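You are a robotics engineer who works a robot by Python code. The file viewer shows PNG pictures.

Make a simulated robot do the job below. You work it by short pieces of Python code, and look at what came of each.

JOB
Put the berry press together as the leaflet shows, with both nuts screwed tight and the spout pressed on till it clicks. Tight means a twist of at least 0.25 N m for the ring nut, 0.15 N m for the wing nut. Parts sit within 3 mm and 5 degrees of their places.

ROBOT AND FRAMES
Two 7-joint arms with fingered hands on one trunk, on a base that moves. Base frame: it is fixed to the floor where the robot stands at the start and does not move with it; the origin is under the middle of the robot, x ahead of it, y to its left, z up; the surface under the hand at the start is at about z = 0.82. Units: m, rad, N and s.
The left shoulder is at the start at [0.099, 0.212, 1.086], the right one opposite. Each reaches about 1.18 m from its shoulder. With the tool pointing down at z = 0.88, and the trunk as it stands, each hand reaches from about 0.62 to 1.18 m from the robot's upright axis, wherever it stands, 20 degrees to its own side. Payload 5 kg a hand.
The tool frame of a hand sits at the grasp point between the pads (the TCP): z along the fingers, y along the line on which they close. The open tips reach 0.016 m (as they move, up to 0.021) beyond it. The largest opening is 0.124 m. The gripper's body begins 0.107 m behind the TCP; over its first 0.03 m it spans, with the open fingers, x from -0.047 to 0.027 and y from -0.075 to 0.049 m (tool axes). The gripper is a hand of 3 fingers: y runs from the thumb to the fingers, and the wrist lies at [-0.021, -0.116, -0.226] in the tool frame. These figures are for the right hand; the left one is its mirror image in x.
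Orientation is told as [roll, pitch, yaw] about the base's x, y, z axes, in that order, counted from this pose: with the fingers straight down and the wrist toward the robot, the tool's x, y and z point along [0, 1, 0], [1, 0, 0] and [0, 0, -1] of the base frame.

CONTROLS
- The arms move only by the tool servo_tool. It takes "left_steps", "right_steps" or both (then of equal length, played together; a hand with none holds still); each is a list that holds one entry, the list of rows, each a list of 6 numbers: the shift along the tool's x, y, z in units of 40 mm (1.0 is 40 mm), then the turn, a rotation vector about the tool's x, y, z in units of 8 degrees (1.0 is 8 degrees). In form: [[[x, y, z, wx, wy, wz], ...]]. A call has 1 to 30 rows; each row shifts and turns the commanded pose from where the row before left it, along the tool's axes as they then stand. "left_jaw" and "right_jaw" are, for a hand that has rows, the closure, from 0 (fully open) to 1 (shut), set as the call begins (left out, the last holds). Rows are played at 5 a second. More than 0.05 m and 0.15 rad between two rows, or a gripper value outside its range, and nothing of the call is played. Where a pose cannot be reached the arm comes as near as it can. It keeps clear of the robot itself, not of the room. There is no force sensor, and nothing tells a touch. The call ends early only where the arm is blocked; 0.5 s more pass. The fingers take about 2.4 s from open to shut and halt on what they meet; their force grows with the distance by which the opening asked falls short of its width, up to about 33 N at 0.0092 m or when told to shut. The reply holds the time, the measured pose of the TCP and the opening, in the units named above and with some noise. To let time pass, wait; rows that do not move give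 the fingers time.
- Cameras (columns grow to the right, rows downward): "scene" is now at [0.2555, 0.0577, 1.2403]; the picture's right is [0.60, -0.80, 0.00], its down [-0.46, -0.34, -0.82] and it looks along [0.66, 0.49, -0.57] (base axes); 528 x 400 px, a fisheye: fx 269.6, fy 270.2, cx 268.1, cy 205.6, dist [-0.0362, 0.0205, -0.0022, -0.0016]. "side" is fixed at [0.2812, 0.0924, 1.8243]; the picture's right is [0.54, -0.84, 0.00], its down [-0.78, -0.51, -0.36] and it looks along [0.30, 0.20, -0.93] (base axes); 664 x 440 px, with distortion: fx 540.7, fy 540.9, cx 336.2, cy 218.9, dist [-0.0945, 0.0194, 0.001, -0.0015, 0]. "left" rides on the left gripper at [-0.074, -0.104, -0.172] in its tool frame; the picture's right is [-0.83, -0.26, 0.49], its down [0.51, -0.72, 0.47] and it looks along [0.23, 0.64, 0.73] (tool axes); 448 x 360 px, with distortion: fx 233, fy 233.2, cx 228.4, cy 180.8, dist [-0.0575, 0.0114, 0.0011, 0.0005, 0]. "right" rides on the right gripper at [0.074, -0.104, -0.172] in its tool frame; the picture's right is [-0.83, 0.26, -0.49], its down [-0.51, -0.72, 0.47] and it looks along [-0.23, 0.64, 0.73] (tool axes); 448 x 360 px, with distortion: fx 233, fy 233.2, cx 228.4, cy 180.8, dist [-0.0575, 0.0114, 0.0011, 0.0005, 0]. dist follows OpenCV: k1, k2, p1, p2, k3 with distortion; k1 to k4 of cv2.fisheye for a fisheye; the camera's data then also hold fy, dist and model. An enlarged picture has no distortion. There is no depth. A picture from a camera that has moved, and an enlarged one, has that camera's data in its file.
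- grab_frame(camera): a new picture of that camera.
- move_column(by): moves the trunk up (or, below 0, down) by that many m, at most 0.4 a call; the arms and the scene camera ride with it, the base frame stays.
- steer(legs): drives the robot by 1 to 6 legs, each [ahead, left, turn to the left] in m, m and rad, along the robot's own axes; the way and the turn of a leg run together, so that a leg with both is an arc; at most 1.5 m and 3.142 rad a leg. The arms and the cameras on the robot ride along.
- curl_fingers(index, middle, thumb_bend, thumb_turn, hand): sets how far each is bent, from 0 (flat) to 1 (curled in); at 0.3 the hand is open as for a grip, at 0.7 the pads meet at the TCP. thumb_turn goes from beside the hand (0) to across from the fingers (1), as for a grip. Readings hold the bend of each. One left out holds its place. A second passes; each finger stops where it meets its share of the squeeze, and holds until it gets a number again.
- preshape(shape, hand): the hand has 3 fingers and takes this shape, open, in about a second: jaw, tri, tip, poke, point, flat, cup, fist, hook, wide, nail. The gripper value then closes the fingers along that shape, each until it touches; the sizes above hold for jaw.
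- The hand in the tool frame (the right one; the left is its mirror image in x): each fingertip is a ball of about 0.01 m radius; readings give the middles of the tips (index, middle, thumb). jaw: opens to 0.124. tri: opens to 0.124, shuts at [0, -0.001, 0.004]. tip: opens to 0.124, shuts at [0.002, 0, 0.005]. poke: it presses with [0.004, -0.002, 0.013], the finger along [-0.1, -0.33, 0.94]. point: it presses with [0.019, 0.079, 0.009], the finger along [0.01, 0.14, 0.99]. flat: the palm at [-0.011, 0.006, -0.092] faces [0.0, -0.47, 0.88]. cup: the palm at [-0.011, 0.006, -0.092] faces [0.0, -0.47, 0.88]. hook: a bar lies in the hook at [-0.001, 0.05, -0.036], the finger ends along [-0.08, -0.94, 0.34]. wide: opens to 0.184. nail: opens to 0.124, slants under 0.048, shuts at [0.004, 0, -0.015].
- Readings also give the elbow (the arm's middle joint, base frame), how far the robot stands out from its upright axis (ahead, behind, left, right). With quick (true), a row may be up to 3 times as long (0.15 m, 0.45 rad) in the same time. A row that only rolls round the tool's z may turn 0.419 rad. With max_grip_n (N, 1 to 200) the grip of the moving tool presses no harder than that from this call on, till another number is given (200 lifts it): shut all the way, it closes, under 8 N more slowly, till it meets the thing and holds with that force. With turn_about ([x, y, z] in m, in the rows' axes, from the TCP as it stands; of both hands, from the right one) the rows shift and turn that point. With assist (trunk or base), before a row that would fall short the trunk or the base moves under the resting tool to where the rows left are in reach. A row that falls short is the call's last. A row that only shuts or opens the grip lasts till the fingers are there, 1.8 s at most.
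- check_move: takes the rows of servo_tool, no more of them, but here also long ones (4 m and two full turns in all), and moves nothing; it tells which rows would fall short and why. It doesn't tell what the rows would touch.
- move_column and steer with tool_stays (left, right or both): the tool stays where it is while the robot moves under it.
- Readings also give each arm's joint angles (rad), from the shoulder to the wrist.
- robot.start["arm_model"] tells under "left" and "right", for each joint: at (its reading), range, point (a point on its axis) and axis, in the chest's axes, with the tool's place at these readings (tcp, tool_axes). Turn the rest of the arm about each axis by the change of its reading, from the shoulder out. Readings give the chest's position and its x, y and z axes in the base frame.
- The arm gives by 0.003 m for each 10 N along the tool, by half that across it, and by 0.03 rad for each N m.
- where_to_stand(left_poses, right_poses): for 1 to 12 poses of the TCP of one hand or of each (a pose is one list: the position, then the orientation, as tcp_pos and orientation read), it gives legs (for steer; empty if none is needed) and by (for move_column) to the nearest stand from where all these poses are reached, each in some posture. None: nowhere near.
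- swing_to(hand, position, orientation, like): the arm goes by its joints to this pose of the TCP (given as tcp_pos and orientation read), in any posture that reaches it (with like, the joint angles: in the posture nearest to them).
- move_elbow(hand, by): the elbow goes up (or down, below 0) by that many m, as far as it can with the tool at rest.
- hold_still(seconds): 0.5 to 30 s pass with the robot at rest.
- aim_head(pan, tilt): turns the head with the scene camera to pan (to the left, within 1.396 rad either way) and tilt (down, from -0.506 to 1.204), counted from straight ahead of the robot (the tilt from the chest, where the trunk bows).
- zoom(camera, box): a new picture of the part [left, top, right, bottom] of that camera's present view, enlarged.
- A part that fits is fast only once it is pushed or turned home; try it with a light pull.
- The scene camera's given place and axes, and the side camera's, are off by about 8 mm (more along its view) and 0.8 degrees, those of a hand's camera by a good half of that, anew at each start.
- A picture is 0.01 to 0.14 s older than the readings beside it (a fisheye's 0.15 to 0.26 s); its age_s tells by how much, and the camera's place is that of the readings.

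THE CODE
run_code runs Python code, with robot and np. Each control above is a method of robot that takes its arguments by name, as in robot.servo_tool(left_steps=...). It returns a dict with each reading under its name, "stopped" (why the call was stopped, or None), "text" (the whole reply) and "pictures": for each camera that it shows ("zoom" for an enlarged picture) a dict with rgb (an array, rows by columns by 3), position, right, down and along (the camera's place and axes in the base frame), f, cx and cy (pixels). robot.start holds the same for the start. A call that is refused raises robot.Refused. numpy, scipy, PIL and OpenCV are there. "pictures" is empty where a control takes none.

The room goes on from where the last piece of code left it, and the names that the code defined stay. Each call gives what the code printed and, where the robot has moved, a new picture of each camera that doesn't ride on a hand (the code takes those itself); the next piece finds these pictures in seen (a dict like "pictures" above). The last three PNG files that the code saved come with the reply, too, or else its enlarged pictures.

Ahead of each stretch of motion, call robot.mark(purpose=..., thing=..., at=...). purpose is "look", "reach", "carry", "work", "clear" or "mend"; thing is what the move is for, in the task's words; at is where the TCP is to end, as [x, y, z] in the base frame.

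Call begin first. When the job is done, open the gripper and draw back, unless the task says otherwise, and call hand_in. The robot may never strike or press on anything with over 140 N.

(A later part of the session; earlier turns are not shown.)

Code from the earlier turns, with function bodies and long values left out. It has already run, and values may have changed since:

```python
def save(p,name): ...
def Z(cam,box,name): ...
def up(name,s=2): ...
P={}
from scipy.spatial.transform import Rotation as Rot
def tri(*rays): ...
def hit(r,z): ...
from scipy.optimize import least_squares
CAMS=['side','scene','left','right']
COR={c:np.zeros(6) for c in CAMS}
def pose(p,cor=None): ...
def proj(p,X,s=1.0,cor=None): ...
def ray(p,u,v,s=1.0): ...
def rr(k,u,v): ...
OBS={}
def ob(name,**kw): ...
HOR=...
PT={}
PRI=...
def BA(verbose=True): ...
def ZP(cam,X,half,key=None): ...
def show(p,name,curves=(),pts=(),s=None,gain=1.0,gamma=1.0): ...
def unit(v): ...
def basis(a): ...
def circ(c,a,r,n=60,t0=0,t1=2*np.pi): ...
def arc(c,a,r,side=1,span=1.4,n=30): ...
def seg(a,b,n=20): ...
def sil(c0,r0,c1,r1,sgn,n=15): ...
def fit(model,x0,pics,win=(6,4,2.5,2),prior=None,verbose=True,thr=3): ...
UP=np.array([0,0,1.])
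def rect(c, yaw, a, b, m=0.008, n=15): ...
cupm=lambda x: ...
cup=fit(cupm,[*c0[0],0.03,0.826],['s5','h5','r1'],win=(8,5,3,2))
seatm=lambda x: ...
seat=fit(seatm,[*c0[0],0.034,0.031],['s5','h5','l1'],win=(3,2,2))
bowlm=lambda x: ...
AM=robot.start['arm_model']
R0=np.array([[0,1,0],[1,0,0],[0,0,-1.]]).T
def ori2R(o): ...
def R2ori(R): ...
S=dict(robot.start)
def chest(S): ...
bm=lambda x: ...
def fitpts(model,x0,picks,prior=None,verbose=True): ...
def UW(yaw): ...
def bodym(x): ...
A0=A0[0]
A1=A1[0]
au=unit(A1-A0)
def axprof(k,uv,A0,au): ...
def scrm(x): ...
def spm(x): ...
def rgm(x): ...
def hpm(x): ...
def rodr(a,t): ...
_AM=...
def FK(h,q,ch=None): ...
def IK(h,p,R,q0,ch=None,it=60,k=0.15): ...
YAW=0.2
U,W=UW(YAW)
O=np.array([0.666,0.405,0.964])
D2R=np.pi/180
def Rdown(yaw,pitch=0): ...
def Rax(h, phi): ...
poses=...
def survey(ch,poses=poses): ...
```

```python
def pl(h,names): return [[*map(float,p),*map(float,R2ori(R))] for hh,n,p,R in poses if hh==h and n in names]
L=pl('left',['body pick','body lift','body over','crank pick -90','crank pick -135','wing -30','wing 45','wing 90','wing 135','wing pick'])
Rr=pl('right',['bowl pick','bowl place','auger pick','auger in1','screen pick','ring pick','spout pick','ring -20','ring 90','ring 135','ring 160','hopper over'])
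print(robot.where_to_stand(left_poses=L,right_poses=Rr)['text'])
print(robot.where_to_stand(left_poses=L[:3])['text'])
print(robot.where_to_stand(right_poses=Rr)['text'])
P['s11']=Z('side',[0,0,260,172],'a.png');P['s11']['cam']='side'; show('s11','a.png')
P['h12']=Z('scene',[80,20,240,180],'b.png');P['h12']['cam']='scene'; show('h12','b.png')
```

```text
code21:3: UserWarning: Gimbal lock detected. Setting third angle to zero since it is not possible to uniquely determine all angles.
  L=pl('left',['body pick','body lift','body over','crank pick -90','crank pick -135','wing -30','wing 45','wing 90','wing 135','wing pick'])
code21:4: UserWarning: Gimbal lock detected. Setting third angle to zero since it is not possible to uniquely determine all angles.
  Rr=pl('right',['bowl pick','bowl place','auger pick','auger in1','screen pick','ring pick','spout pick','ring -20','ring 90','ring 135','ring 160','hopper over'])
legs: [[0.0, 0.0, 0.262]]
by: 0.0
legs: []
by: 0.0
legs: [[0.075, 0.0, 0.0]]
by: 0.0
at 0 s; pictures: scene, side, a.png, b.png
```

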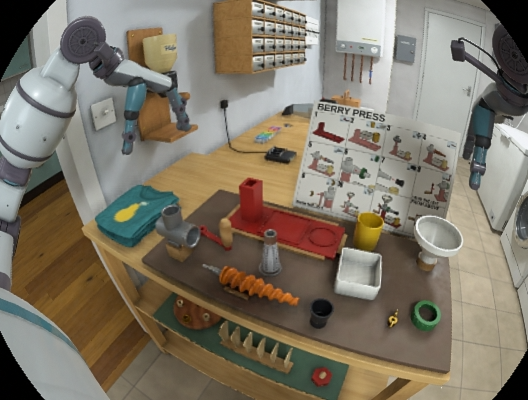

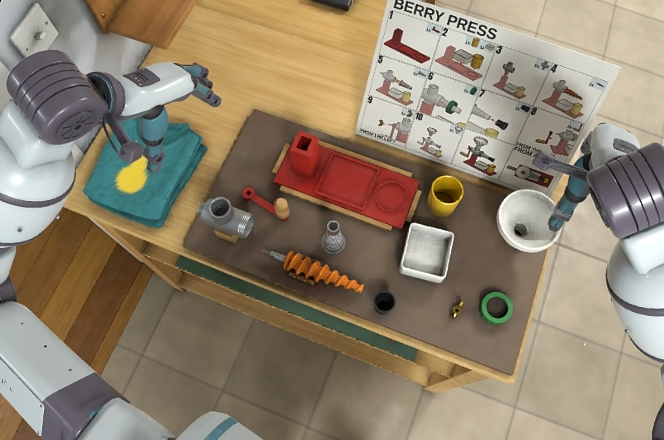

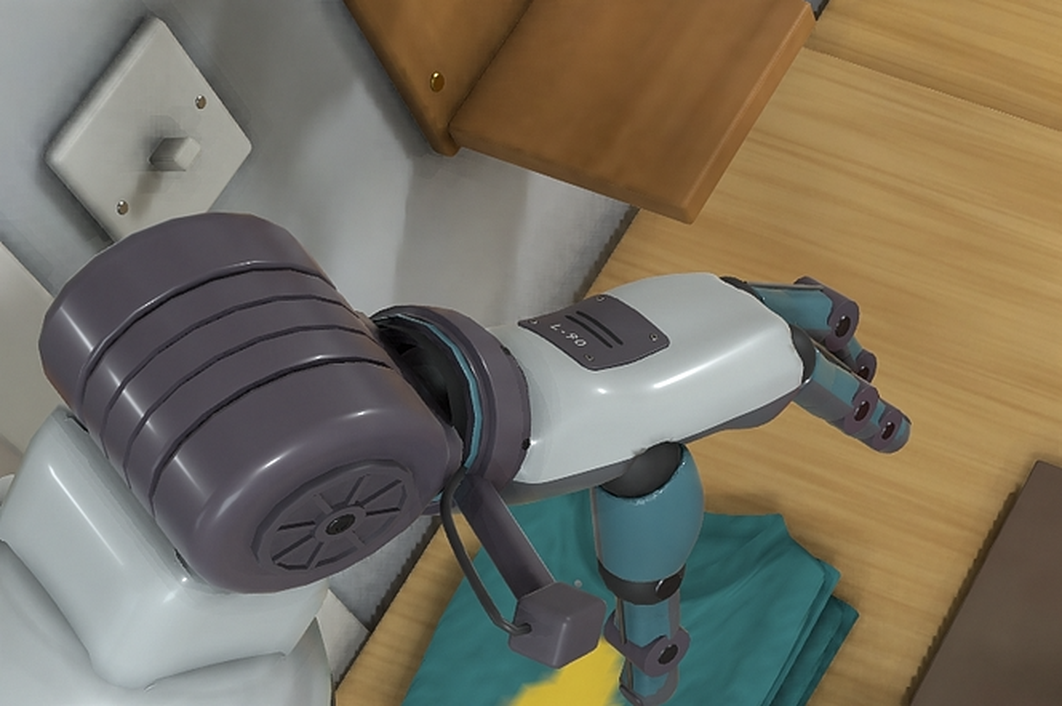

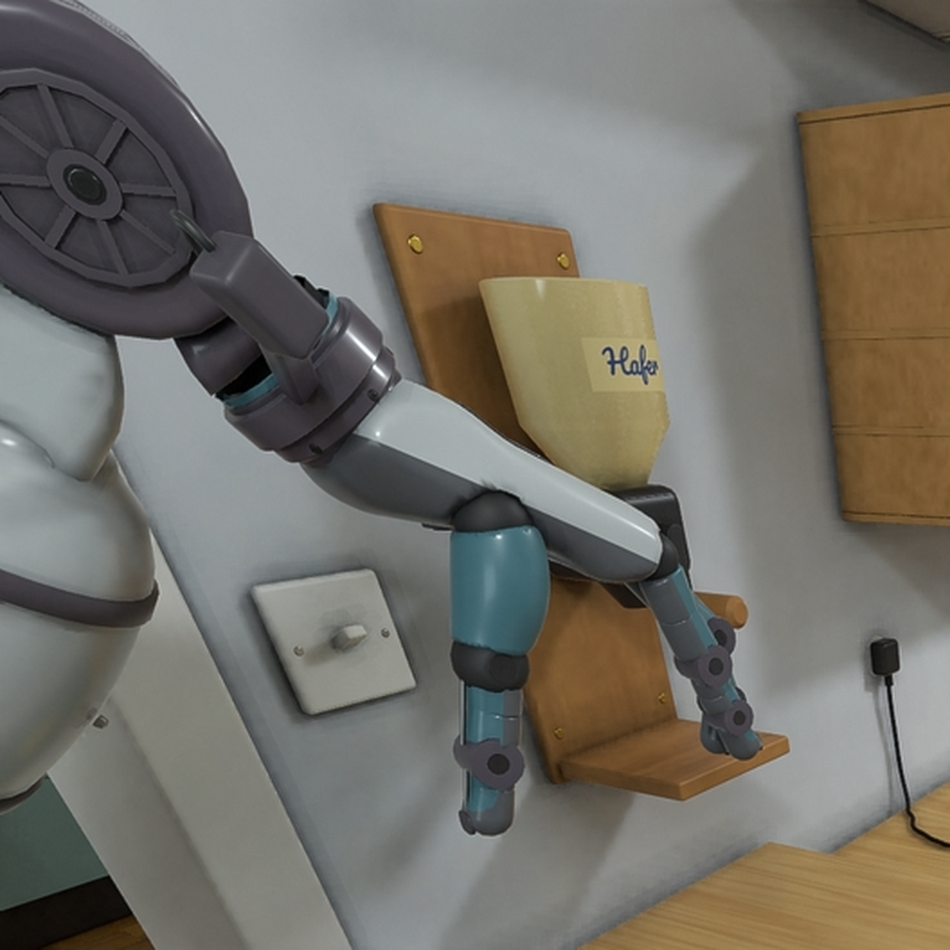

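```python
print('shelf near',tri(rr('s11',690,220),rr('h12',683,798)),'far',tri(rr('s11',813,20),rr('h12',789,748)))
print('switch screw',tri(rr('s11',200,101),rr('h12',386,633)),tri(rr('s11',122,207),rr('h12',299,651)))
dc=tri(rr('s11',341,524),rr('h12',86,184)); print('disc',dc)
p,R,pts,axs=FK('left',S['left_joint angles']); Rl=ori2R(S['left_orientation']); wr=np.array(S['left_tcp_pos'])+Rl@np.array([0.021,-0.116,-0.226])
d=dc[0]-pts[5]; print(pts[5],wr,axs[5],d@axs[5],d-(d@axs[5])*axs[5])
for n,a,b in (('thumb pin',(668,653),(497,764)),('idx pin1',(862,409),(714,666)),('idx pin2',(888,430),(739,717)),('thumb tip',(650,685),(488,812)),('idx tip',(890,432),(743,742))):
    x=tri(rr('s11',*a),rr('h12',*b)); print(n,x,Rl.T@(x[0]-np.array(S['left_tcp_pos'])))
print('table corner FL',hit(ray(P['s11'],335,705,1.6),0.82))
g=seen['side']; print({k:v for k,v in g.items() if k!='rgb'})
```

```text
shelf near (array([0.6838, 0.7461, 0.9601]), [0.0003, 0.0003]) far (array([0.8185, 0.7721, 0.9618]), [0.0003, 0.0003])
switch screw (array([0.555 , 0.8647, 1.0948]), [0.0004, 0.0004]) (array([0.4951, 0.8525, 1.095 ]), [0.0003, 0.0003])
disc (array([0.3915, 0.5122, 1.2911]), [0.0007, 0.0007])
[0.4033 0.5502 1.3041] [0.4038 0.5515 1.3044] [-0.3013 -0.9257 -0.2286] 0.04172603610348756 [ 0.0007  0.0006 -0.0035]
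thumb pin (array([0.4554, 0.5193, 1.0956]), [0.0001, 0.0001]) [-0.0112 -0.0642 -0.0173]
idx pin1 (array([0.5767, 0.5114, 1.1172]), [0.0003, 0.0003]) [-0.0192  0.057  -0.0389]
idx pin2 (array([0.587 , 0.5134, 1.0876]), [0.0002, 0.0002]) [-0.0173  0.0674 -0.0094]
thumb tip (array([0.4469, 0.5293, 1.0724]), [0.0012, 0.0012]) [-0.0012 -0.0727  0.0059]
idx tip (array([0.5933, 0.5221, 1.0705]), [0.0002, 0.0002]) [-0.0085  0.0737  0.0078]
table corner FL [0.3991 0.8104 0.82  ]
{'position': array([0.2812, 0.0924, 1.8243]), 'right': array([ 0.5421, -0.8403,  0.    ]), 'down': array([-0.7838, -0.5056, -0.3605]), 'along': array([ 0.3029,  0.1954, -0.9328]), 'f': 540.7, 'cx': 336.2, 'cy': 218.9, 'fy': 540.9, 'dist': array([-0.0945,  0.0194,  0.001 , -0.0015,  0.    ]), 'model': 'radial', 'age_s': 0.042}
at 0 s; pictures: none, as the robot has not moved
```

```python
import warnings; warnings.filterwarnings('ignore')
ob('discL',s11=(341,524),h12=(86,184)); ob('thumbL',s11=(650,685),h12=(488,812)); ob('idxL',s11=(890,432),h12=(743,742))
ob('shelf',s11=(690,220),h12=(683,798)); ob('matFL',s7=(99,637),h7=(30,799),l2=(551,815)); ob('foot',s7=(622,618),h7=(562,802))
ob('wing',s9=(672,390),h9=(479,395))
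tl=np.array(S['left_tcp_pos'])
ANCH={'discL':(wr*0.5+pts[5]*0.5,axs[5],0.0012),'thumbL':(tl+Rl@np.array([0,-0.072,0.002]),None,0.002),'idxL':(tl+Rl@np.array([-0.009,0.071,0.004]),None,0.002)}
HOR.append(['mat_BL','matFL'])
DP={}  # per-reading pose corrections for moving cameras (group -> 6)
def pose(p,cor=None):
    c=(cor or COR)[p['cam']]
    if '_R' not in p:
        Uu,_,Vt=np.linalg.svd(np.array([p['right'],p['down'],p['along']],float).T); p['_R']=Uu@Vt
    R=p['_R']
    return np.array(p['position'],float)+R@c[:3], R@Rot.from_rotvec(c[3:]).as_matrix()
def BA(verbose=True):
    names=[n for n in OBS if len(OBS[n])>=2]
    x0=np.concatenate([COR[c] for c in CAMS]+[tri(*[ray(P[k],*uv) for k,uv in OBS[n].items()])[0] for n in names])
    bypic={}
    for i,n in enumerate(names):
        for k,uv in OBS[n].items(): bypic.setdefault(k,[]).append((i,uv))
    bypic={k:(np.array([a for a,b in v]),np.array([b for a,b in v])) for k,v in bypic.items()}
    def f(x):
        cor={c:x[6*i:6*i+6] for i,c in enumerate(CAMS)}; X=x[24:].reshape(-1,3); r=[]
        for k,(ii,uv) in bypic.items():
            sg=0.7 if P[k]['cam'] in ('side','scene') else np.hypot(0.7,P[k]['f']*0.001)
            r.append((proj(P[k],X[ii],1,cor)-uv).ravel()/sg)
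        for c in CAMS:
            a=PRI[c]; r.append(cor[c]/np.array([a[0],a[1],a[2],a[3],a[3],a[3]]))
        for h in HOR:
            z=X[[names.index(n) for n in h],2]; r.append((z-z.mean())/0.0002)
        for n,(p0,ax,sg) in ANCH.items():
            d=X[names.index(n)]-p0
            if ax is not None: d=d-(d@ax)*ax
            r.append(d/sg)
        return np.concatenate(r)
    s=least_squares(f,x0,loss='soft_l1',f_scale=2,x_scale=0.001)
    for i,c in enumerate(CAMS): COR[c]=s.x[6*i:6*i+6].copy()
    X=s.x[24:].reshape(-1,3); sd=np.sqrt(np.diag(np.linalg.inv(s.jac.T@s.jac)))
    for i,n in enumerate(names):
        PT[n]=X[i]
        if verbose and not n.startswith('_') and (verbose is True or n in verbose): print(n,X[i],sd[24+3*i:27+3*i],{k:round(float(np.linalg.norm(proj(P[k],X[i])-uv)),1) for k,uv in OBS[n].items()})
    for i,c in enumerate(CAMS): print(c,COR[c],sd[6*i:6*i+6])
BA(['post_FL','tray_FR','matFL','discL','wing'])
cup=fit(cupm,cup+[0,0,0.003,0,0.003],['s5','h5','r1'],win=(8,5,3,2))
# ---- motion helpers
CMD={h:(np.array(S[h+'_tcp_pos']),ori2R(S[h+'_orientation'])) for h in ('left','right')}
def meas(h): return np.array(S[h+'_tcp_pos']),ori2R(S[h+'_orientation'])
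def rv(R): return Rot.from_matrix(R).as_rotvec()
def plan(start,wps,v=0.04,wv=0.13,vend=0.012,blend=0.03):
    ps=[start]+[(np.array(p,float),R) for p,R in wps]; Ps=[ps[0][0]]; Rs=[ps[0][1]]; k=v/wv
    for (a,Ra),(b,Rb) in zip(ps[:-1],ps[1:]):
        r=rv(Ra.T@Rb); n=max(1,int(np.ceil(max(np.linalg.norm(b-a),k*np.linalg.norm(r))/0.002)))
        for t in np.arange(1,n+1)/n: Ps.append(a+(b-a)*t); Rs.append(Ra@Rot.from_rotvec(r*t).as_matrix())
    Ps=np.array(Ps); Q=Rot.from_matrix(np.array(Rs)).as_quat()
    for i in range(1,len(Q)):
        if Q[i]@Q[i-1]<0: Q[i]*=-1
    if blend>0 and len(wps)>1:
        m=int(blend/0.002); X=np.hstack([Ps,Q]); Y=X.copy()
        for i in range(len(X)):
            j=min(m,i,len(X)-1-i); Y[i]=X[i-j:i+j+1].mean(0)
        Ps,Q=Y[:,:3],Y[:,3:]
    RR=Rot.from_quat(Q); ds=np.maximum(np.linalg.norm(np.diff(Ps,axis=0),axis=1),k*(RR[:-1].inv()*RR[1:]).magnitude())+1e-9; s=np.r_[0,np.cumsum(ds)]; L=s[-1]
    sm=(s[1:]+s[:-1])/2; vv=np.minimum(v,np.minimum(np.sqrt(min(v,0.015)**2+0.03*sm),np.sqrt(min(v,vend)**2+0.02*(L-sm))))
    T=np.r_[0,np.cumsum(ds/vv)]; n=max(1,int(np.ceil(T[-1]))); out=[]
    for t in np.arange(1,n+1)/n*T[-1]:
        q=np.array([np.interp(t,T,Q[:,j]) for j in range(4)]); out.append((np.array([np.interp(t,T,Ps[:,j]) for j in range(3)]),Rot.from_quat(q).as_matrix()))
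    return out
def torows(start,seq):
    rows=[]; p,R=start
    for p2,R2 in seq:
        rows.append([*map(float,R.T@(p2-p)/0.04),*map(float,rv(R.T@R2)/(8*D2R))]); p,R=p2,R2
    return rows
def upd(r):
    for k,v in r.items():
        if k not in ('pictures','text'): S[k]=v
    return r
def rep(h):
    p,R=meas(h); print(h,'t',S['clock'],'tcp',p,'err mm',np.round((p-CMD[h][0])*1000,1),'rot deg',np.round(rv(R@CMD[h][1].T)/D2R,2),'w',S[h+'_gripper_width'],'q',S[h+'_joint angles'],'elbow',S[h+'_elbow'],'stopped',S['stopped'])
def play(seqs,jaw={},**kw):
    n=max(len(s) for s in seqs.values()); seqs={h:list(s)+[s[-1]]*(n-len(s)) for h,s in seqs.items()}
    nch=int(np.ceil(n/30)); m=int(np.ceil(n/nch))
    for i in range(0,n,m):
        a=dict(kw)
        for h,s in seqs.items():
            a[h+'_steps']=[torows(CMD[h],s[i:i+m])]
            if h in jaw and i==0: a[h+'_jaw']=float(jaw[h])
        r=upd(robot.servo_tool(**a))
        for h,s in seqs.items(): CMD[h]=s[i:i+m][-1]
        if r['stopped']: print(r['text']); break
    for h in seqs: rep(h)
    return r
def go(h,wps,jaw=None,grip=None,hold=0,**kw):
    seq=plan(CMD[h],wps,**kw); seq+= [seq[-1]]*hold
    return play({h:seq},{} if jaw is None else {h:jaw},**({} if grip is None else {'max_grip_n':grip}))
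def grip(h,jaw,force=None,n=1):
    r=play({h:[CMD[h]]*n},{h:jaw},**({} if force is None else {'max_grip_n':force})); print('tips',S[h+'_fingertips'],S[h+'_bend']); return r
def chk(h,wps,start=None):
    r=robot.check_move(**{h+'_steps':[torows(CMD[h],[(np.array(p,float),R) for p,R in wps])]}); print(r['text']); return r
def mark(purpose,thing,at): robot.mark(purpose=purpose,thing=thing,at=[float(round(a,4)) for a in at])
Rc=Rdown(40*D2R)
chk('right',[([cup[0],cup[1],0.95],Rc),([cup[0],cup[1],0.89],Rc),([0.70,0.226,0.92],Rc),([0.634,0.11,0.93],Rdown(108*D2R)),([0.634,0.11,0.86],Rdown(108*D2R)),([0.683,0.318,0.95],Rdown(YAW)),([0.683,0.318,0.87],Rdown(YAW))])
mark('reach','cup',[cup[0],cup[1],0.892])
r=go('right',[([cup[0],cup[1],0.99],Rc),([cup[0],cup[1],0.955],Rc)],jaw=0.25)
print(r['text'])
```

```text
post_FL [0.6385 0.4192 0.9373] [0.0015 0.0014 0.0018] {'s1': 0.1, 'h1': 0.2, 'l1': 0.3}
tray_FR [0.644  0.2583 0.8454] [0.0018 0.0017 0.0023] {'s2': 0.8, 'h2': 0.2, 'l1': 2.4}
discL [0.3912 0.5124 1.2942] [0.001  0.0015 0.001 ] {'s11': 0.2, 'h12': 0.2}
matFL [0.3961 0.5166 0.8302] [0.0014 0.0017 0.0022] {'s7': 0.6, 'h7': 0.7, 'l2': 0.6}
wing [0.5698 0.0083 0.8422] [0.0021 0.0024 0.0029] {'s9': 0.4, 'h9': 0.5}
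side [ 0.0046 -0.0064 -0.0008 -0.0084  0.      0.0001] [0.003  0.0027 0.0034 0.003  0.003  0.0029]
scene [ 0.0062 -0.0026 -0.0017  0.006  -0.0046  0.0025] [0.0022 0.002  0.0019 0.0028 0.0032 0.0027]
left [-0.0014  0.0008 -0.004   0.0028  0.0024  0.0016] [0.0015 0.0012 0.0012 0.0029 0.0034 0.003 ]
right [-0.0007 -0.0005 -0.0044  0.0013  0.      0.0005] [0.0024 0.0021 0.0019 0.0043 0.0042 0.003 ]
fit [0.744  0.1375 0.9023 0.0291 0.8343] med res 0.57 n 234
every row is in reach
right fingertips at the last pose, as now bent (base frame): [[0.75, 0.34, 0.865], [0.756, 0.316, 0.864], [0.612, 0.303, 0.868]]
right t 2.1 tcp [0.7446 0.1368 0.9536] err mm [ 0.6 -0.7 -1.4] rot deg [-0.13 -0.11  0.11] w 0.0919 q [1.934, 0.318, -1.04, 1.791, 1.012, -1.52, 0.576] elbow [0.5512, -0.3321, 0.9834] stopped None
clock: 2.1
left_tcp_pos: [0.5195, 0.5305, 1.0785]
left_orientation: [0.0, 0.001, 0.001]
left_gripper_width: 0.1236
left_shape: jaw
left_bend: [0.3, 0.3, 0.3, 0.97]
left_fingertips: [[-0.0093, 0.0705, 0.0043], [0.0162, 0.071, 0.0043], [-0.0004, -0.0716, 0.0021]]
left_joint angles: [0.522, 1.33, 0.86, 2.142, 1.47, -1.74, 0.387]
left_elbow: [0.1138, 0.6823, 0.996]
right_tcp_pos: [0.7446, 0.1368, 0.9536]
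right_orientation: [-0.003, 0.0, 0.7]
right_gripper_width: 0.0919
right_shape: jaw
right_bend: [0.4, 0.4, 0.41, 0.99]
right_fingertips: [[0.0092, 0.0562, 0.0051], [-0.0167, 0.0555, 0.0051], [-0.0003, -0.0571, 0.0025]]
right_joint angles: [1.934, 0.318, -1.04, 1.791, 1.012, -1.52, 0.576]
right_elbow: [0.5512, -0.3321, 0.9834]
right joints allow a turn about the tool's z of: [2.967, -3.316]
trunk travel left (down, up): [-0.275, 0.288]
robot x, y, heading: [-0.0034, -0.0049, 0.0]
stands out: [0.831, 0.297, 0.765, 0.415]
chest position: [0.0831, -0.0008, 1.0979]
chest axes: [[0.8074, 0.0, -0.59], [0.0, 1.0, 0.0001], [0.59, -0.0001, 0.8074]]
head pan, tilt: [0.639, 0.609]
at 2 s; pictures: scene, side
```

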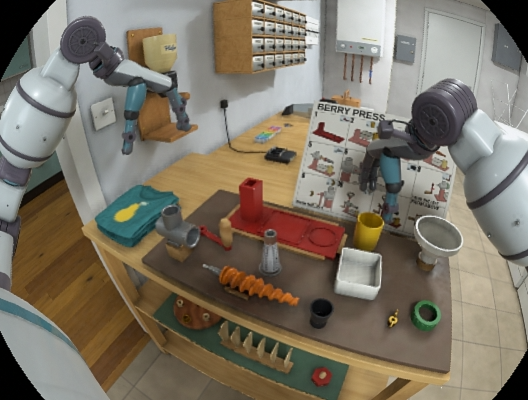

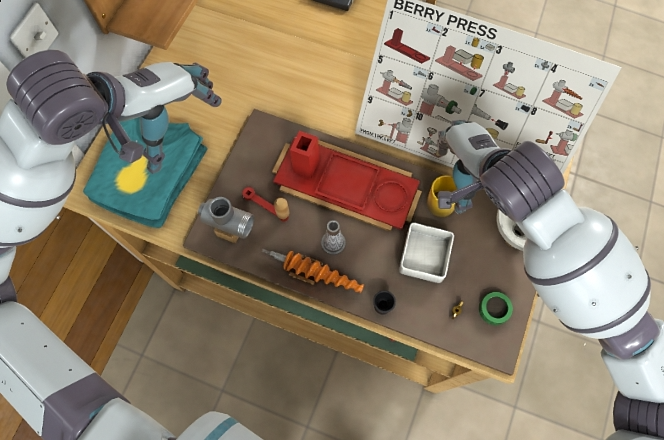

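```python
def ZB(cam,box,key):
    p=robot.zoom(camera=cam,box=box)['pictures']['zoom']; p['cam']=cam; P[key]=p; return p
ZB('right',[0,0,270,220],'r3'); ZB('right',[60,120,330,340],'r4')
show('r3','a.png',pts=[PT[n] for n in PT]); show('r4','b.png',cupm(cup),pts=[PT[n] for n in PT])
ZP('scene',meas('right')[0]+[0,0,0.1],0.18,'h13'); show('h13','c.png')
```

```text
at 2 s; pictures: a.png, b.png, c.png
```

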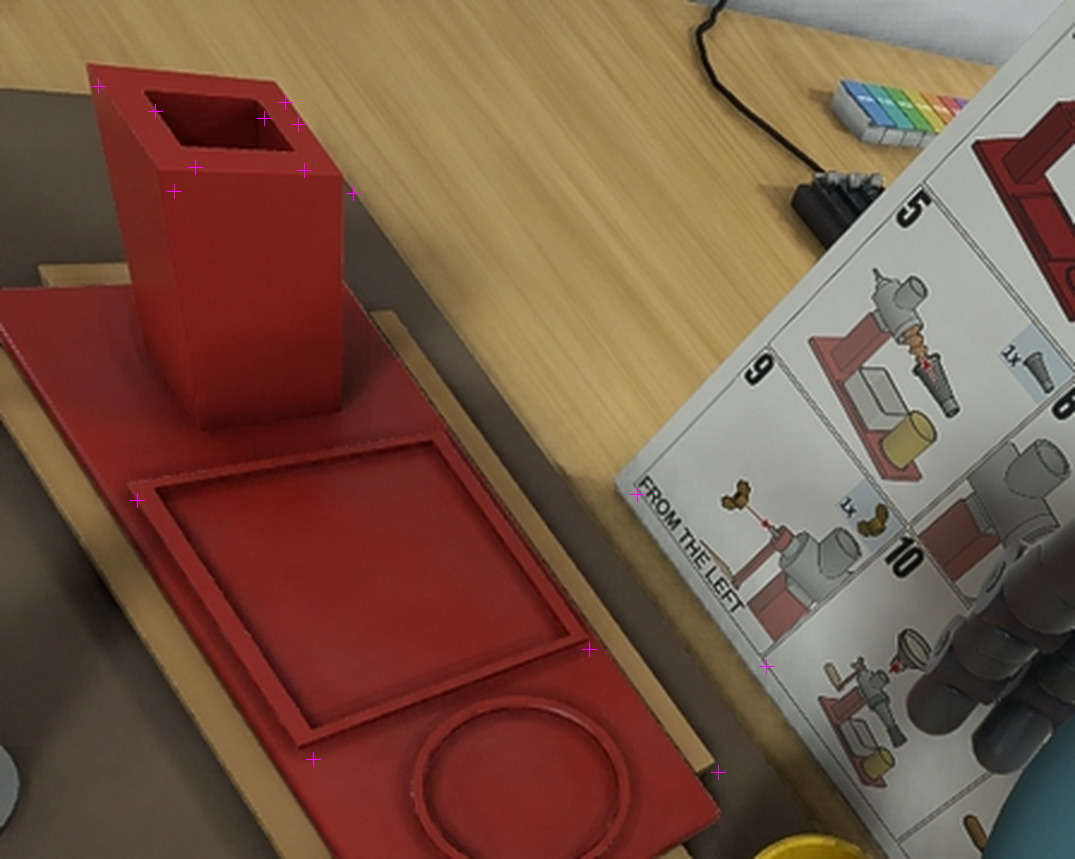

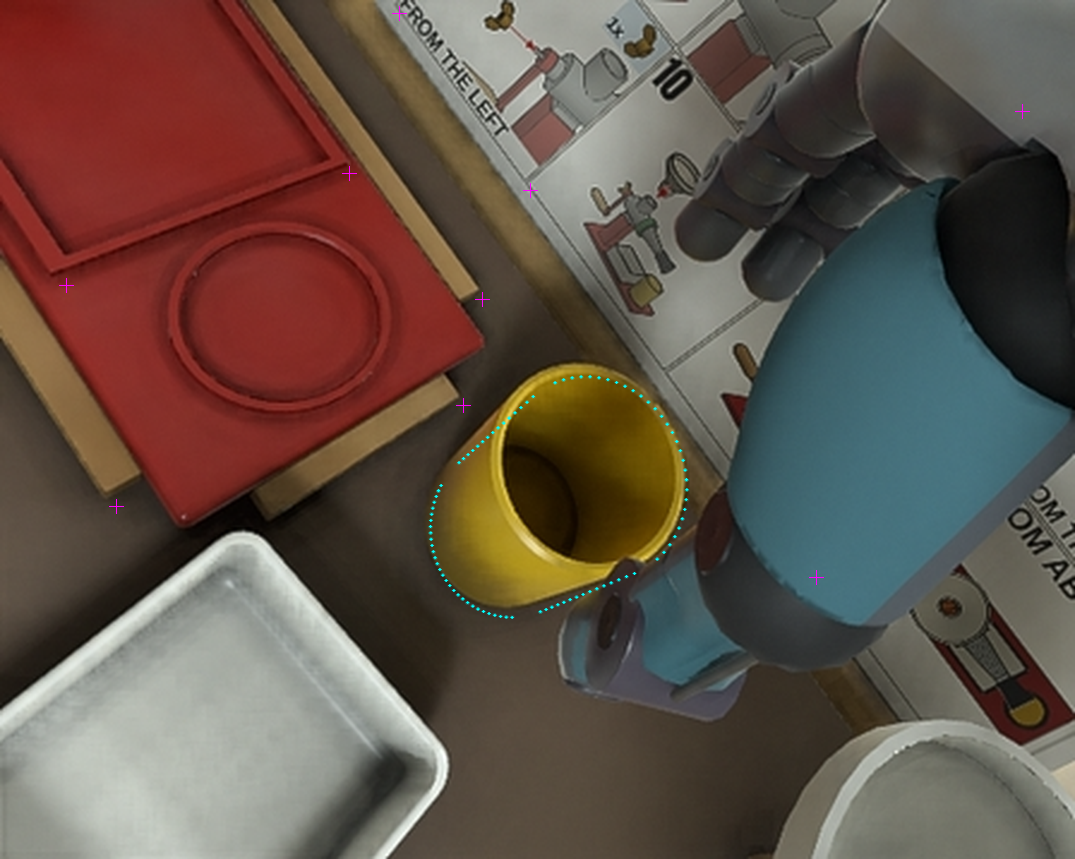

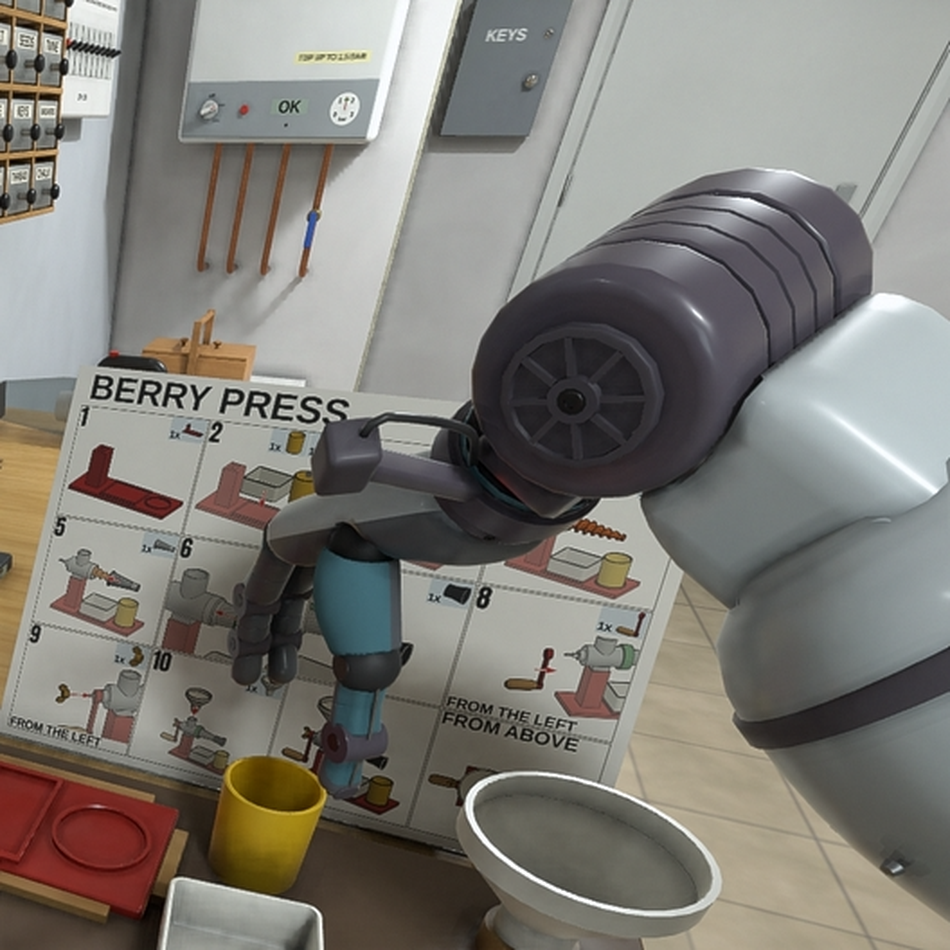

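```python
ob('post_FL',r3=(87,64)); ob('post_BL',r3=(277,81)); ob('post_BR',r3=(343,176)); ob('post_FR',r3=(161,170))
ob('sock_FL',r3=(144,90)); ob('sock_BL',r3=(259,98)); ob('sock_BR',r3=(295,151)); ob('sock_FR',r3=(182,145))
ob('tray_FL',r3=(129,484)); ob('tray_FR',r3=(301,745),r4=(54,272)); ob('tray_BR',r3=(587,638),r4=(347,163))
ob('cleatB_R',r3=(716,763),r4=(479,291)); ob('cleatF_R',r4=(106,494)); ob('cleatR_B',r4=(459,396)); ob('leaf_x9',r3=(764,656),r4=(528,181)); ob('leaf_9BL',r3=(634,483))
BA(['post_FL','tray_FR','matFL','discL','wing','cleatF_R','leaf_x9','leaf_TR'])
p,R,pts,axs=FK('right',S['right_joint angles'])
ZP('side',pts[5]+[0.03,0.05,-0.06],0.1,'s13')
pt,Rt=meas('right'); tips=[pt+Rt@np.array(t) for t in S['right_fingertips']]
show('s13','a.png',pts=[pts[5]+axs[5]*0.042,pts[5]-axs[5]*0.042]+tips)
show('r4','b.png',[circ(t,t-pose(P['r4'])[0],0.01) for t in tips],pts=[PT[n] for n in PT],gamma=0.7)
ZP('scene',pt,0.07,'h14'); show('h14','c.png',[circ(t,t-pose(P['h14'])[0],0.01) for t in tips],gamma=0.7)
print(proj(P['h13'],np.array([pts[5]+axs[5]*0.042,pts[5]-axs[5]*0.042]),1.8))
```

```text
post_FL [0.6353 0.4186 0.9383] [0.0011 0.0012 0.0015] {'s1': 0.1, 'h1': 0.2, 'l1': 0.2, 'r3': 0.1}
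tray_FR [0.6393 0.259  0.8465] [0.0009 0.001  0.0018] {'s2': 1.4, 'h2': 0.1, 'l1': 2.1, 'r3': 0.6, 'r4': 0.4}
cleatF_R [0.6341 0.1931 0.8394] [0.0009 0.0009 0.002 ] {'s2': 0.7, 'h2': 1.1, 'l1': 0.1, 'r4': 0.2}
leaf_TR [ 1.018  -0.0174  1.0786] [0.0024 0.0016 0.0022] {'s4': 0.3, 'h4': 0.5, 'r2': 0.6}
leaf_x9 [0.812  0.262  0.8293] [0.0015 0.0012 0.0022] {'s4': 0.5, 'h4': 0.3, 'l1': 1.0, 'r2': 0.3, 'r3': 0.6, 'r4': 0.2}
discL [0.3909 0.5114 1.2942] [0.001  0.0014 0.001 ] {'s11': 0.1, 'h12': 0.1}
matFL [0.3945 0.5171 0.8328] [0.0011 0.0016 0.0016] {'s7': 0.6, 'h7': 0.7, 'l2': 0.7}
wing [0.5647 0.0108 0.8425] [0.001  0.001  0.0027] {'s9': 0.3, 'h9': 0.4}
side [ 0.0041 -0.005   0.0031 -0.0094 -0.0021  0.0064] [0.0027 0.0024 0.0021 0.0025 0.0027 0.0022]
scene [ 0.0033 -0.0015 -0.0013  0.0061 -0.0035  0.0091] [0.0016 0.0017 0.001  0.0024 0.0028 0.0019]
left [-0.0004  0.0013 -0.0046  0.0025  0.0037  0.0079] [0.0014 0.0012 0.0012 0.0027 0.0028 0.0025]
right [-0.0019  0.0033 -0.0032 -0.0018 -0.006   0.0036] [0.0011 0.0016 0.0015 0.0033 0.0036 0.0025]
[[730.512  284.3402]
 [574.6427 398.4349]]
at 2 s; pictures: a.png, b.png, c.png
```

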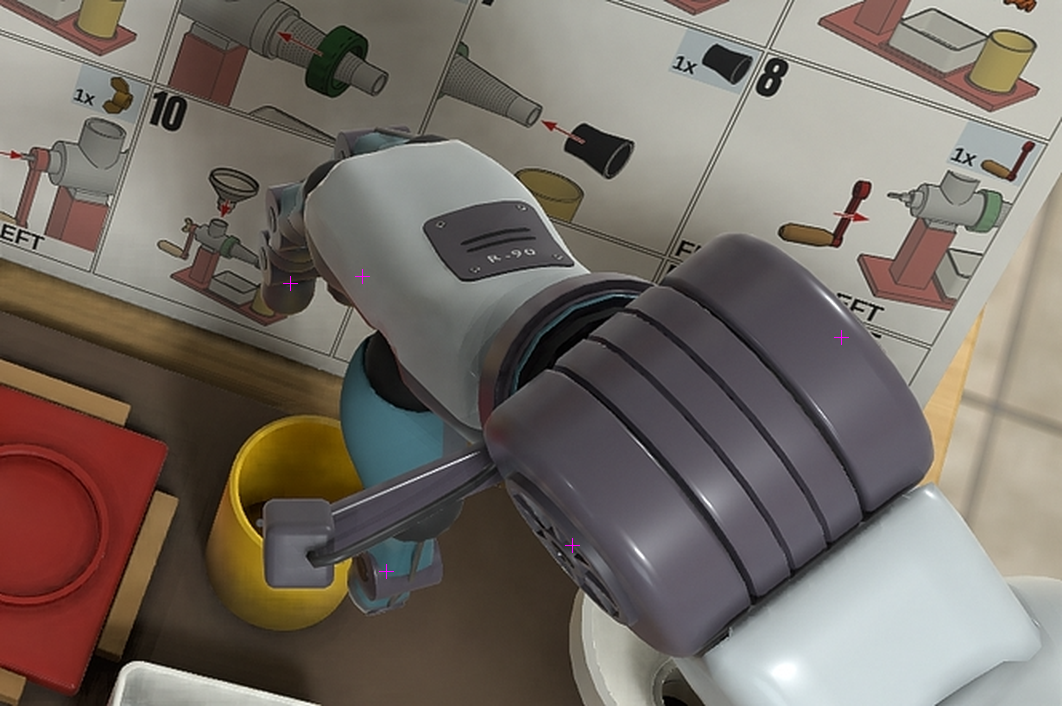

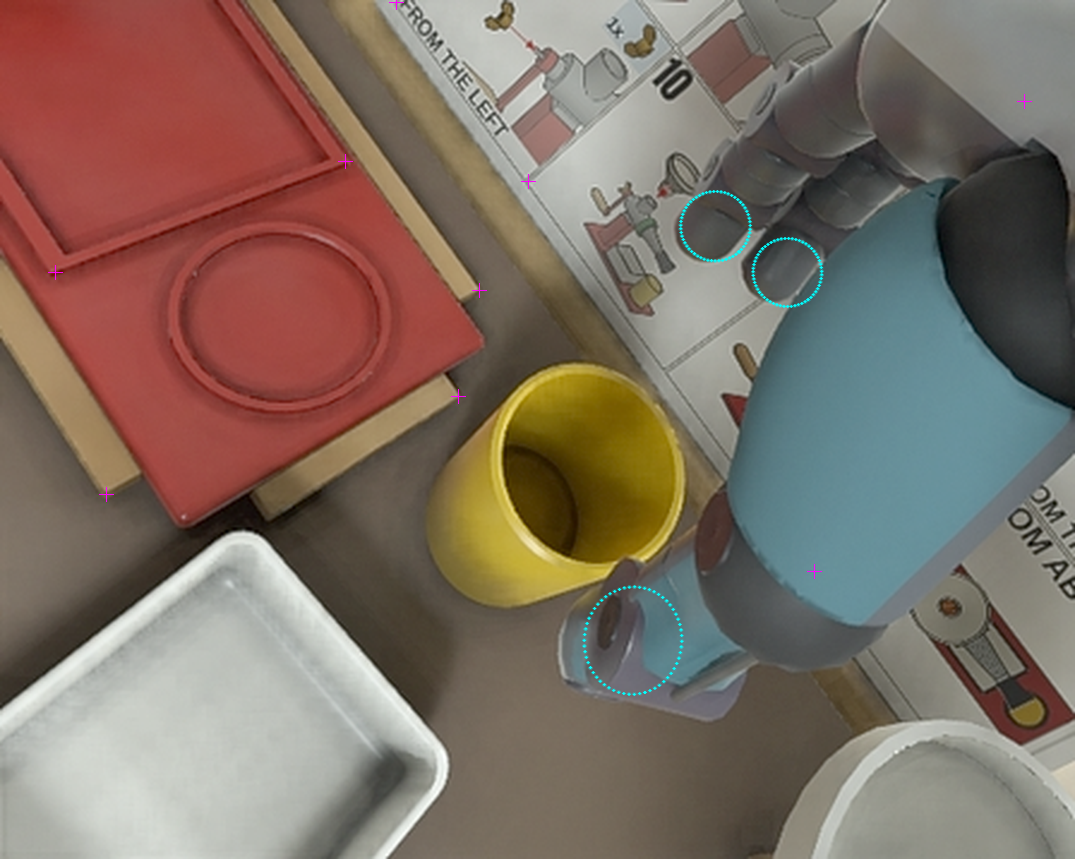

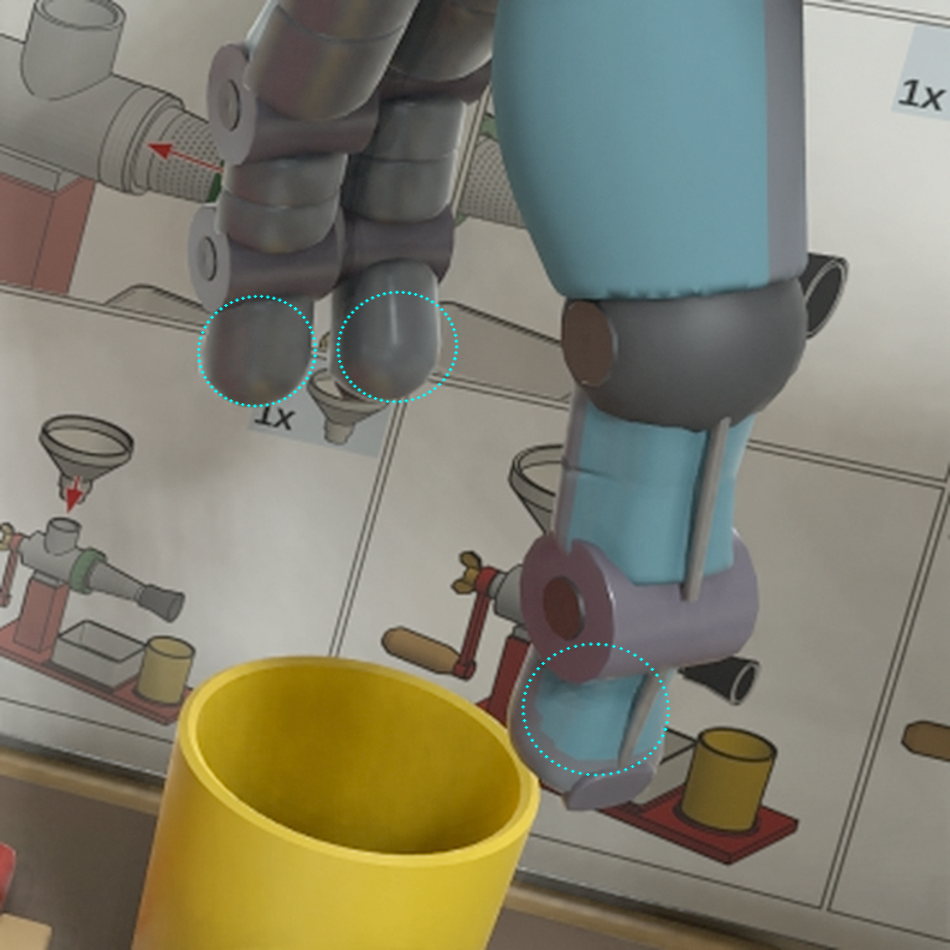

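```python
del ANCH['thumbL']
ob('discR',h13=(571,401),s13=(562,553)); wrR=pt+Rt@np.array([-0.021,-0.116,-0.226]); ANCH['discR']=((wrR+pts[5])/2,axs[5],0.0012)
ob('idxR',r4=(709,229),h14=(255,352),s13=(288,290)); ANCH['idxR']=(pt+Rt@np.array([0.009,0.056,0.005]),None,0.001)
BA(['post_FL','tray_FR','matFL','discL','discR','idxR'])
cup=fit(cupm,cup+[-0.004,0,0.001,0,0],['s5','h5','r4'],win=(10,8,5,3,2))
seat=fit(seatm,seat+[-0.0065,0.0015,0.005,0,0],['s5','h5','l1','r4'],win=(4,3,2,2))
show('r4','a.png',cupm(cup)+seatm(seat))
OFFC=np.array([-0.002,0.001,0])
pg=np.array([cup[0],cup[1],cup[2]-0.014])-Rc@OFFC; print(pg)
```

```text
post_FL [0.636  0.4198 0.9373] [0.001  0.001  0.0009] {'s1': 0.1, 'h1': 0.2, 'l1': 0.2, 'r3': 0.2}
tray_FR [0.6401 0.2598 0.8451] [0.0008 0.0008 0.0011] {'s2': 1.4, 'h2': 0.1, 'l1': 2.1, 'r3': 0.6, 'r4': 0.4}
discL [0.3909 0.5119 1.2946] [0.001  0.0015 0.001 ] {'s11': 0.2, 'h12': 0.2}
matFL [0.3943 0.5185 0.8318] [0.0011 0.0015 0.0012] {'s7': 0.5, 'h7': 0.6, 'l2': 0.8}
discR [0.6295 0.0617 1.1643] [0.0009 0.0008 0.0008] {'h13': 0.3, 's13': 0.2}
idxR [0.7796 0.1798 0.9486] [0.0009 0.0007 0.0008] {'r4': 0.5, 'h14': 0.3, 's13': 0.5}
side [ 0.0062 -0.0046  0.0014 -0.0085 -0.0044  0.0061] [0.002  0.0021 0.002  0.0022 0.002  0.0021]
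scene [ 0.0037 -0.0011 -0.0015  0.0063 -0.0047  0.01  ] [0.0014 0.0012 0.0009 0.0021 0.0024 0.0016]
left [-0.001   0.0014 -0.0046  0.0013  0.0023  0.0084] [0.0014 0.0011 0.0011 0.0024 0.0027 0.0024]
right [-0.0014  0.0033 -0.002  -0.0008 -0.0075  0.0037] [0.001  0.0011 0.001  0.0029 0.0031 0.0021]
fit [0.7411 0.1387 0.8994 0.0295 0.8316] med res 0.52 n 251
fit [0.6949 0.2285 0.8433 0.0325 0.03  ] med res 0.31 n 337
[0.739  0.1396 0.8854]
at 2 s; pictures: a.png
```

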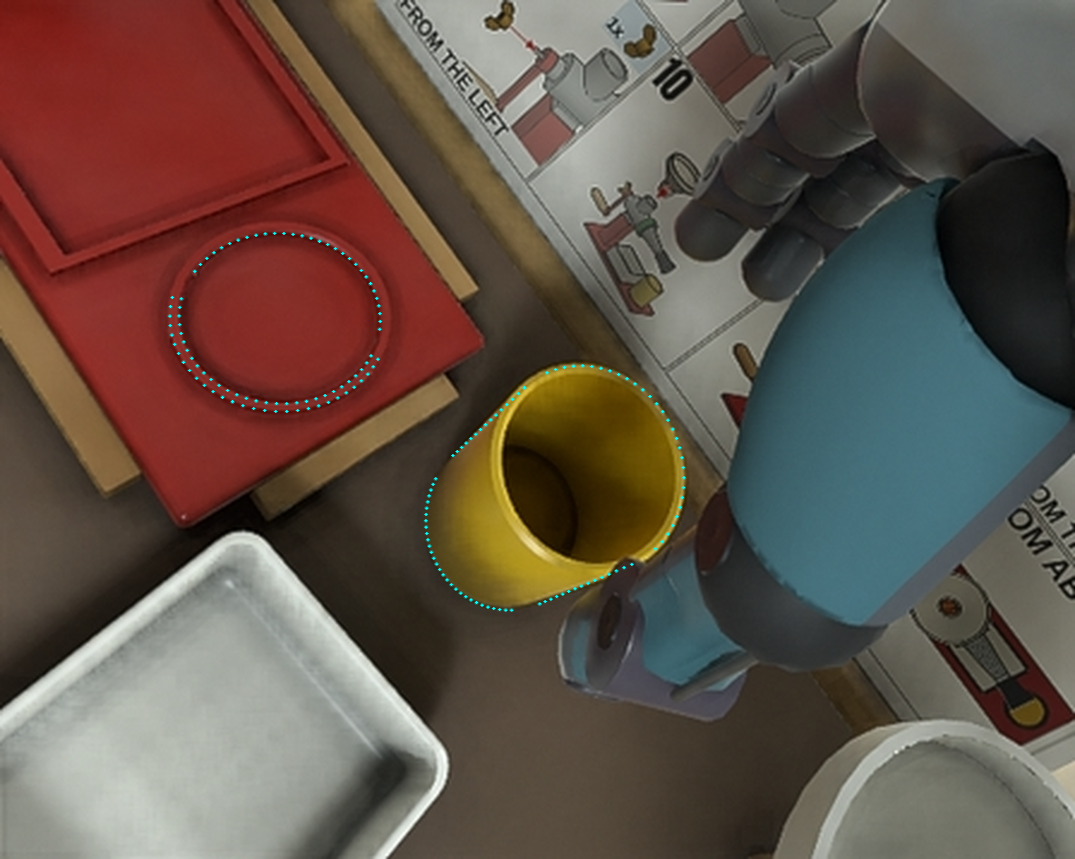

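```python
CMD['right']=(CMD['right'][0],CMD['right'][1])
mark('reach','cup',pg)
go('right',[(pg+[0,0,0.04],Rc),(pg,Rc)],v=0.025)
grip('right',1.0,12)
ZB('right',[110,120,330,300],'r5'); ZP('scene',cup[:3]-[0,0,0.02],0.07,'h15'); ZP('side',cup[:3]-[0,0,0.02],0.066,'s15')
show('r5','a.png',cupm(cup)); show('h15','b.png',cupm(cup))
```

```text
right t 3.4 tcp [0.7376 0.1369 0.8838] err mm [-1.4 -2.7 -1.6] rot deg [-0.13 -0.11  0.11] w 0.0919 q [1.848, 0.342, -1.091, 1.824, 0.935, -1.452, 0.59] elbow [0.5346, -0.3407, 0.9397] stopped None
right t 5.7 tcp [0.7376 0.1389 0.8849] err mm [-1.4 -0.7 -0.5] rot deg [-0.06 -0.2   0.11] w 0.0484 q [1.848, 0.342, -1.091, 1.824, 0.935, -1.452, 0.59] elbow [0.5367, -0.3447, 0.9407] stopped None
tips [[0.009, 0.0334, 0.0051], [-0.0165, 0.0341, 0.0048], [0.0001, -0.0361, 0.0045]] [0.54, 0.54, 0.54, 1.0]
at 6 s; pictures: scene, side, a.png, b.png
```

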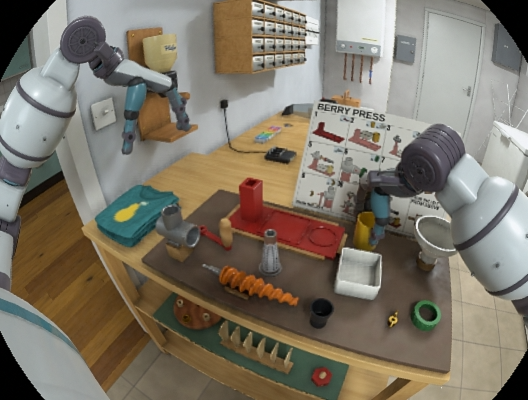

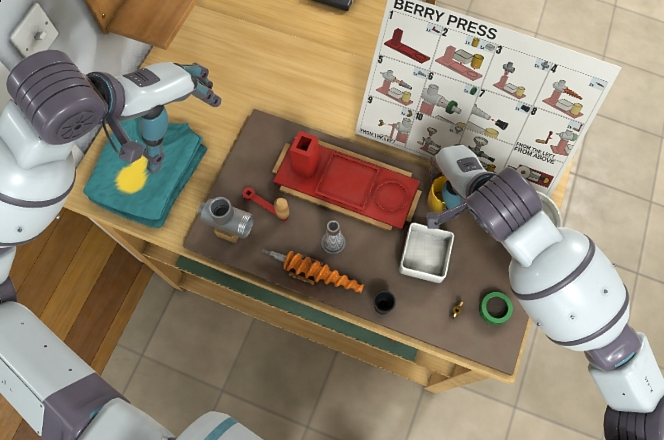

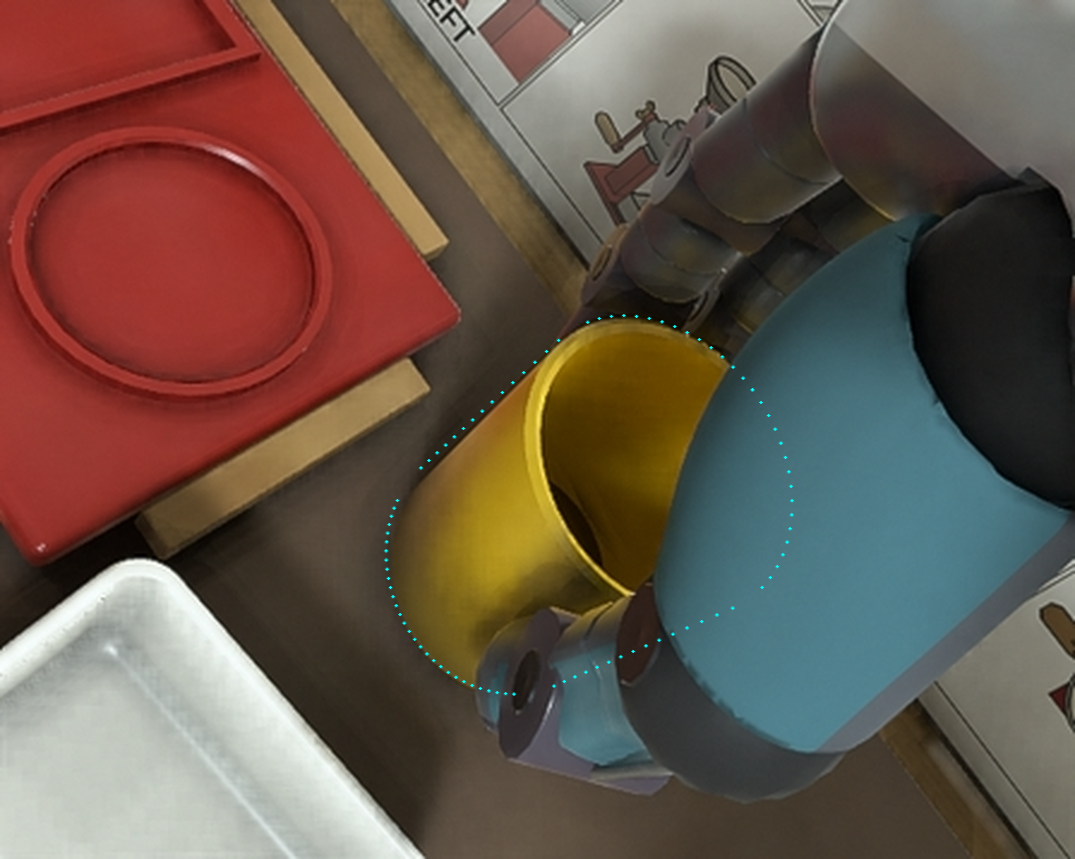

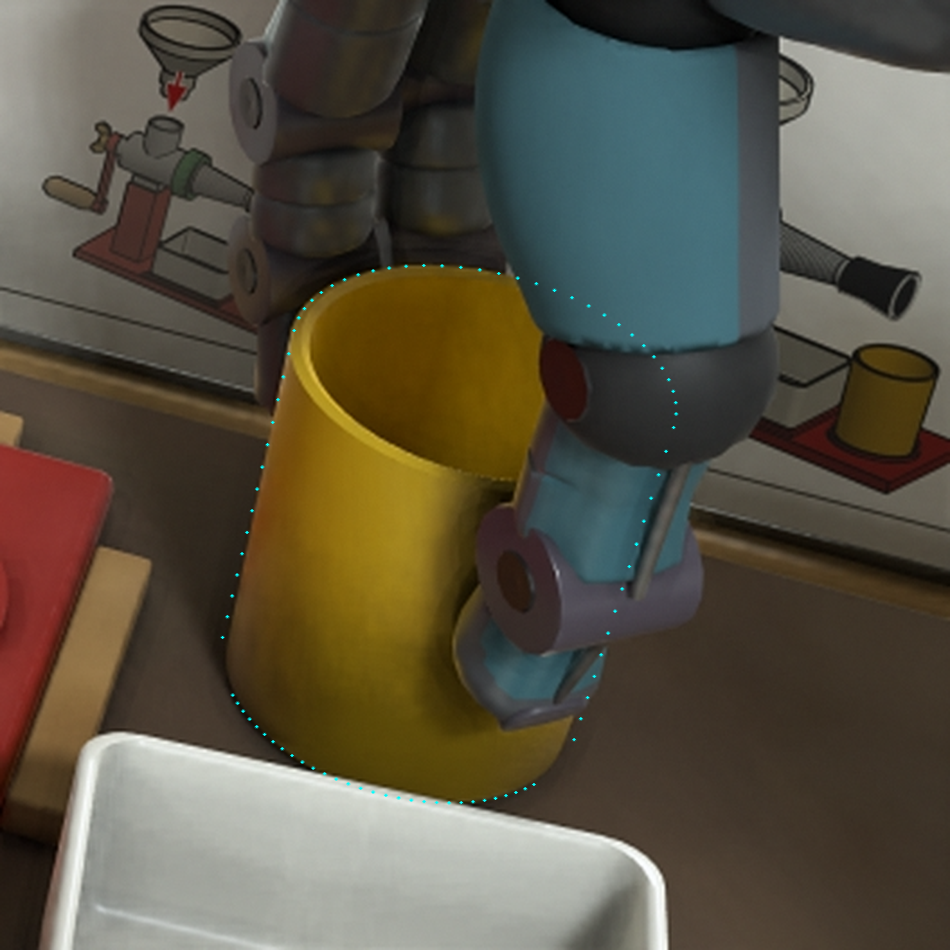

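```python
print(S['chest position'],S['chest axes'],S['robot x, y, heading'])
def rep(h):
    p,R=meas(h); print(h,'t',S['clock'],'tcp',p,'err mm',np.round((p-CMD[h][0])*1000,1),'rot deg',np.round(rv(R@CMD[h][1].T)/D2R,2),'w',S[h+'_gripper_width'],'q',S[h+'_joint angles'],'elbow',S[h+'_elbow'],'chest',S['chest position'],S['robot x, y, heading'],'stopped',S['stopped'])
d=np.array([seat[0]-cup[0],seat[1]-cup[1],0]); p0=CMD['right'][0].copy()
mark('carry','cup',p0+d+[0,0,0.010])
go('right',[(p0+[0,0,0.035],Rc),(p0+d+[0,0,0.035],Rc),(p0+d+[0,0,0.019],Rc)],v=0.03,vend=0.006,blend=0.02,hold=1)
```

```text
[0.0833, -0.0007, 1.0975] [[0.8072, 0.0, -0.5903], [0.0, 1.0, 0.0], [0.5903, 0.0, 0.8072]] [-0.0034, -0.0049, 0.0]
right t 7.5 tcp [0.6916 0.229  0.9027] err mm [-1.3 -0.4 -1.7] rot deg [-0.06 -0.2   0.11] w 0.0479 q [1.885, 0.176, -1.134, 1.808, 0.878, -1.525, 0.719] elbow [0.5548, -0.2624, 0.953] chest [0.0824, 0.0006, 1.1005] [-0.0034, -0.0049, 0.0] stopped None
at 8 s; pictures: scene, side
```

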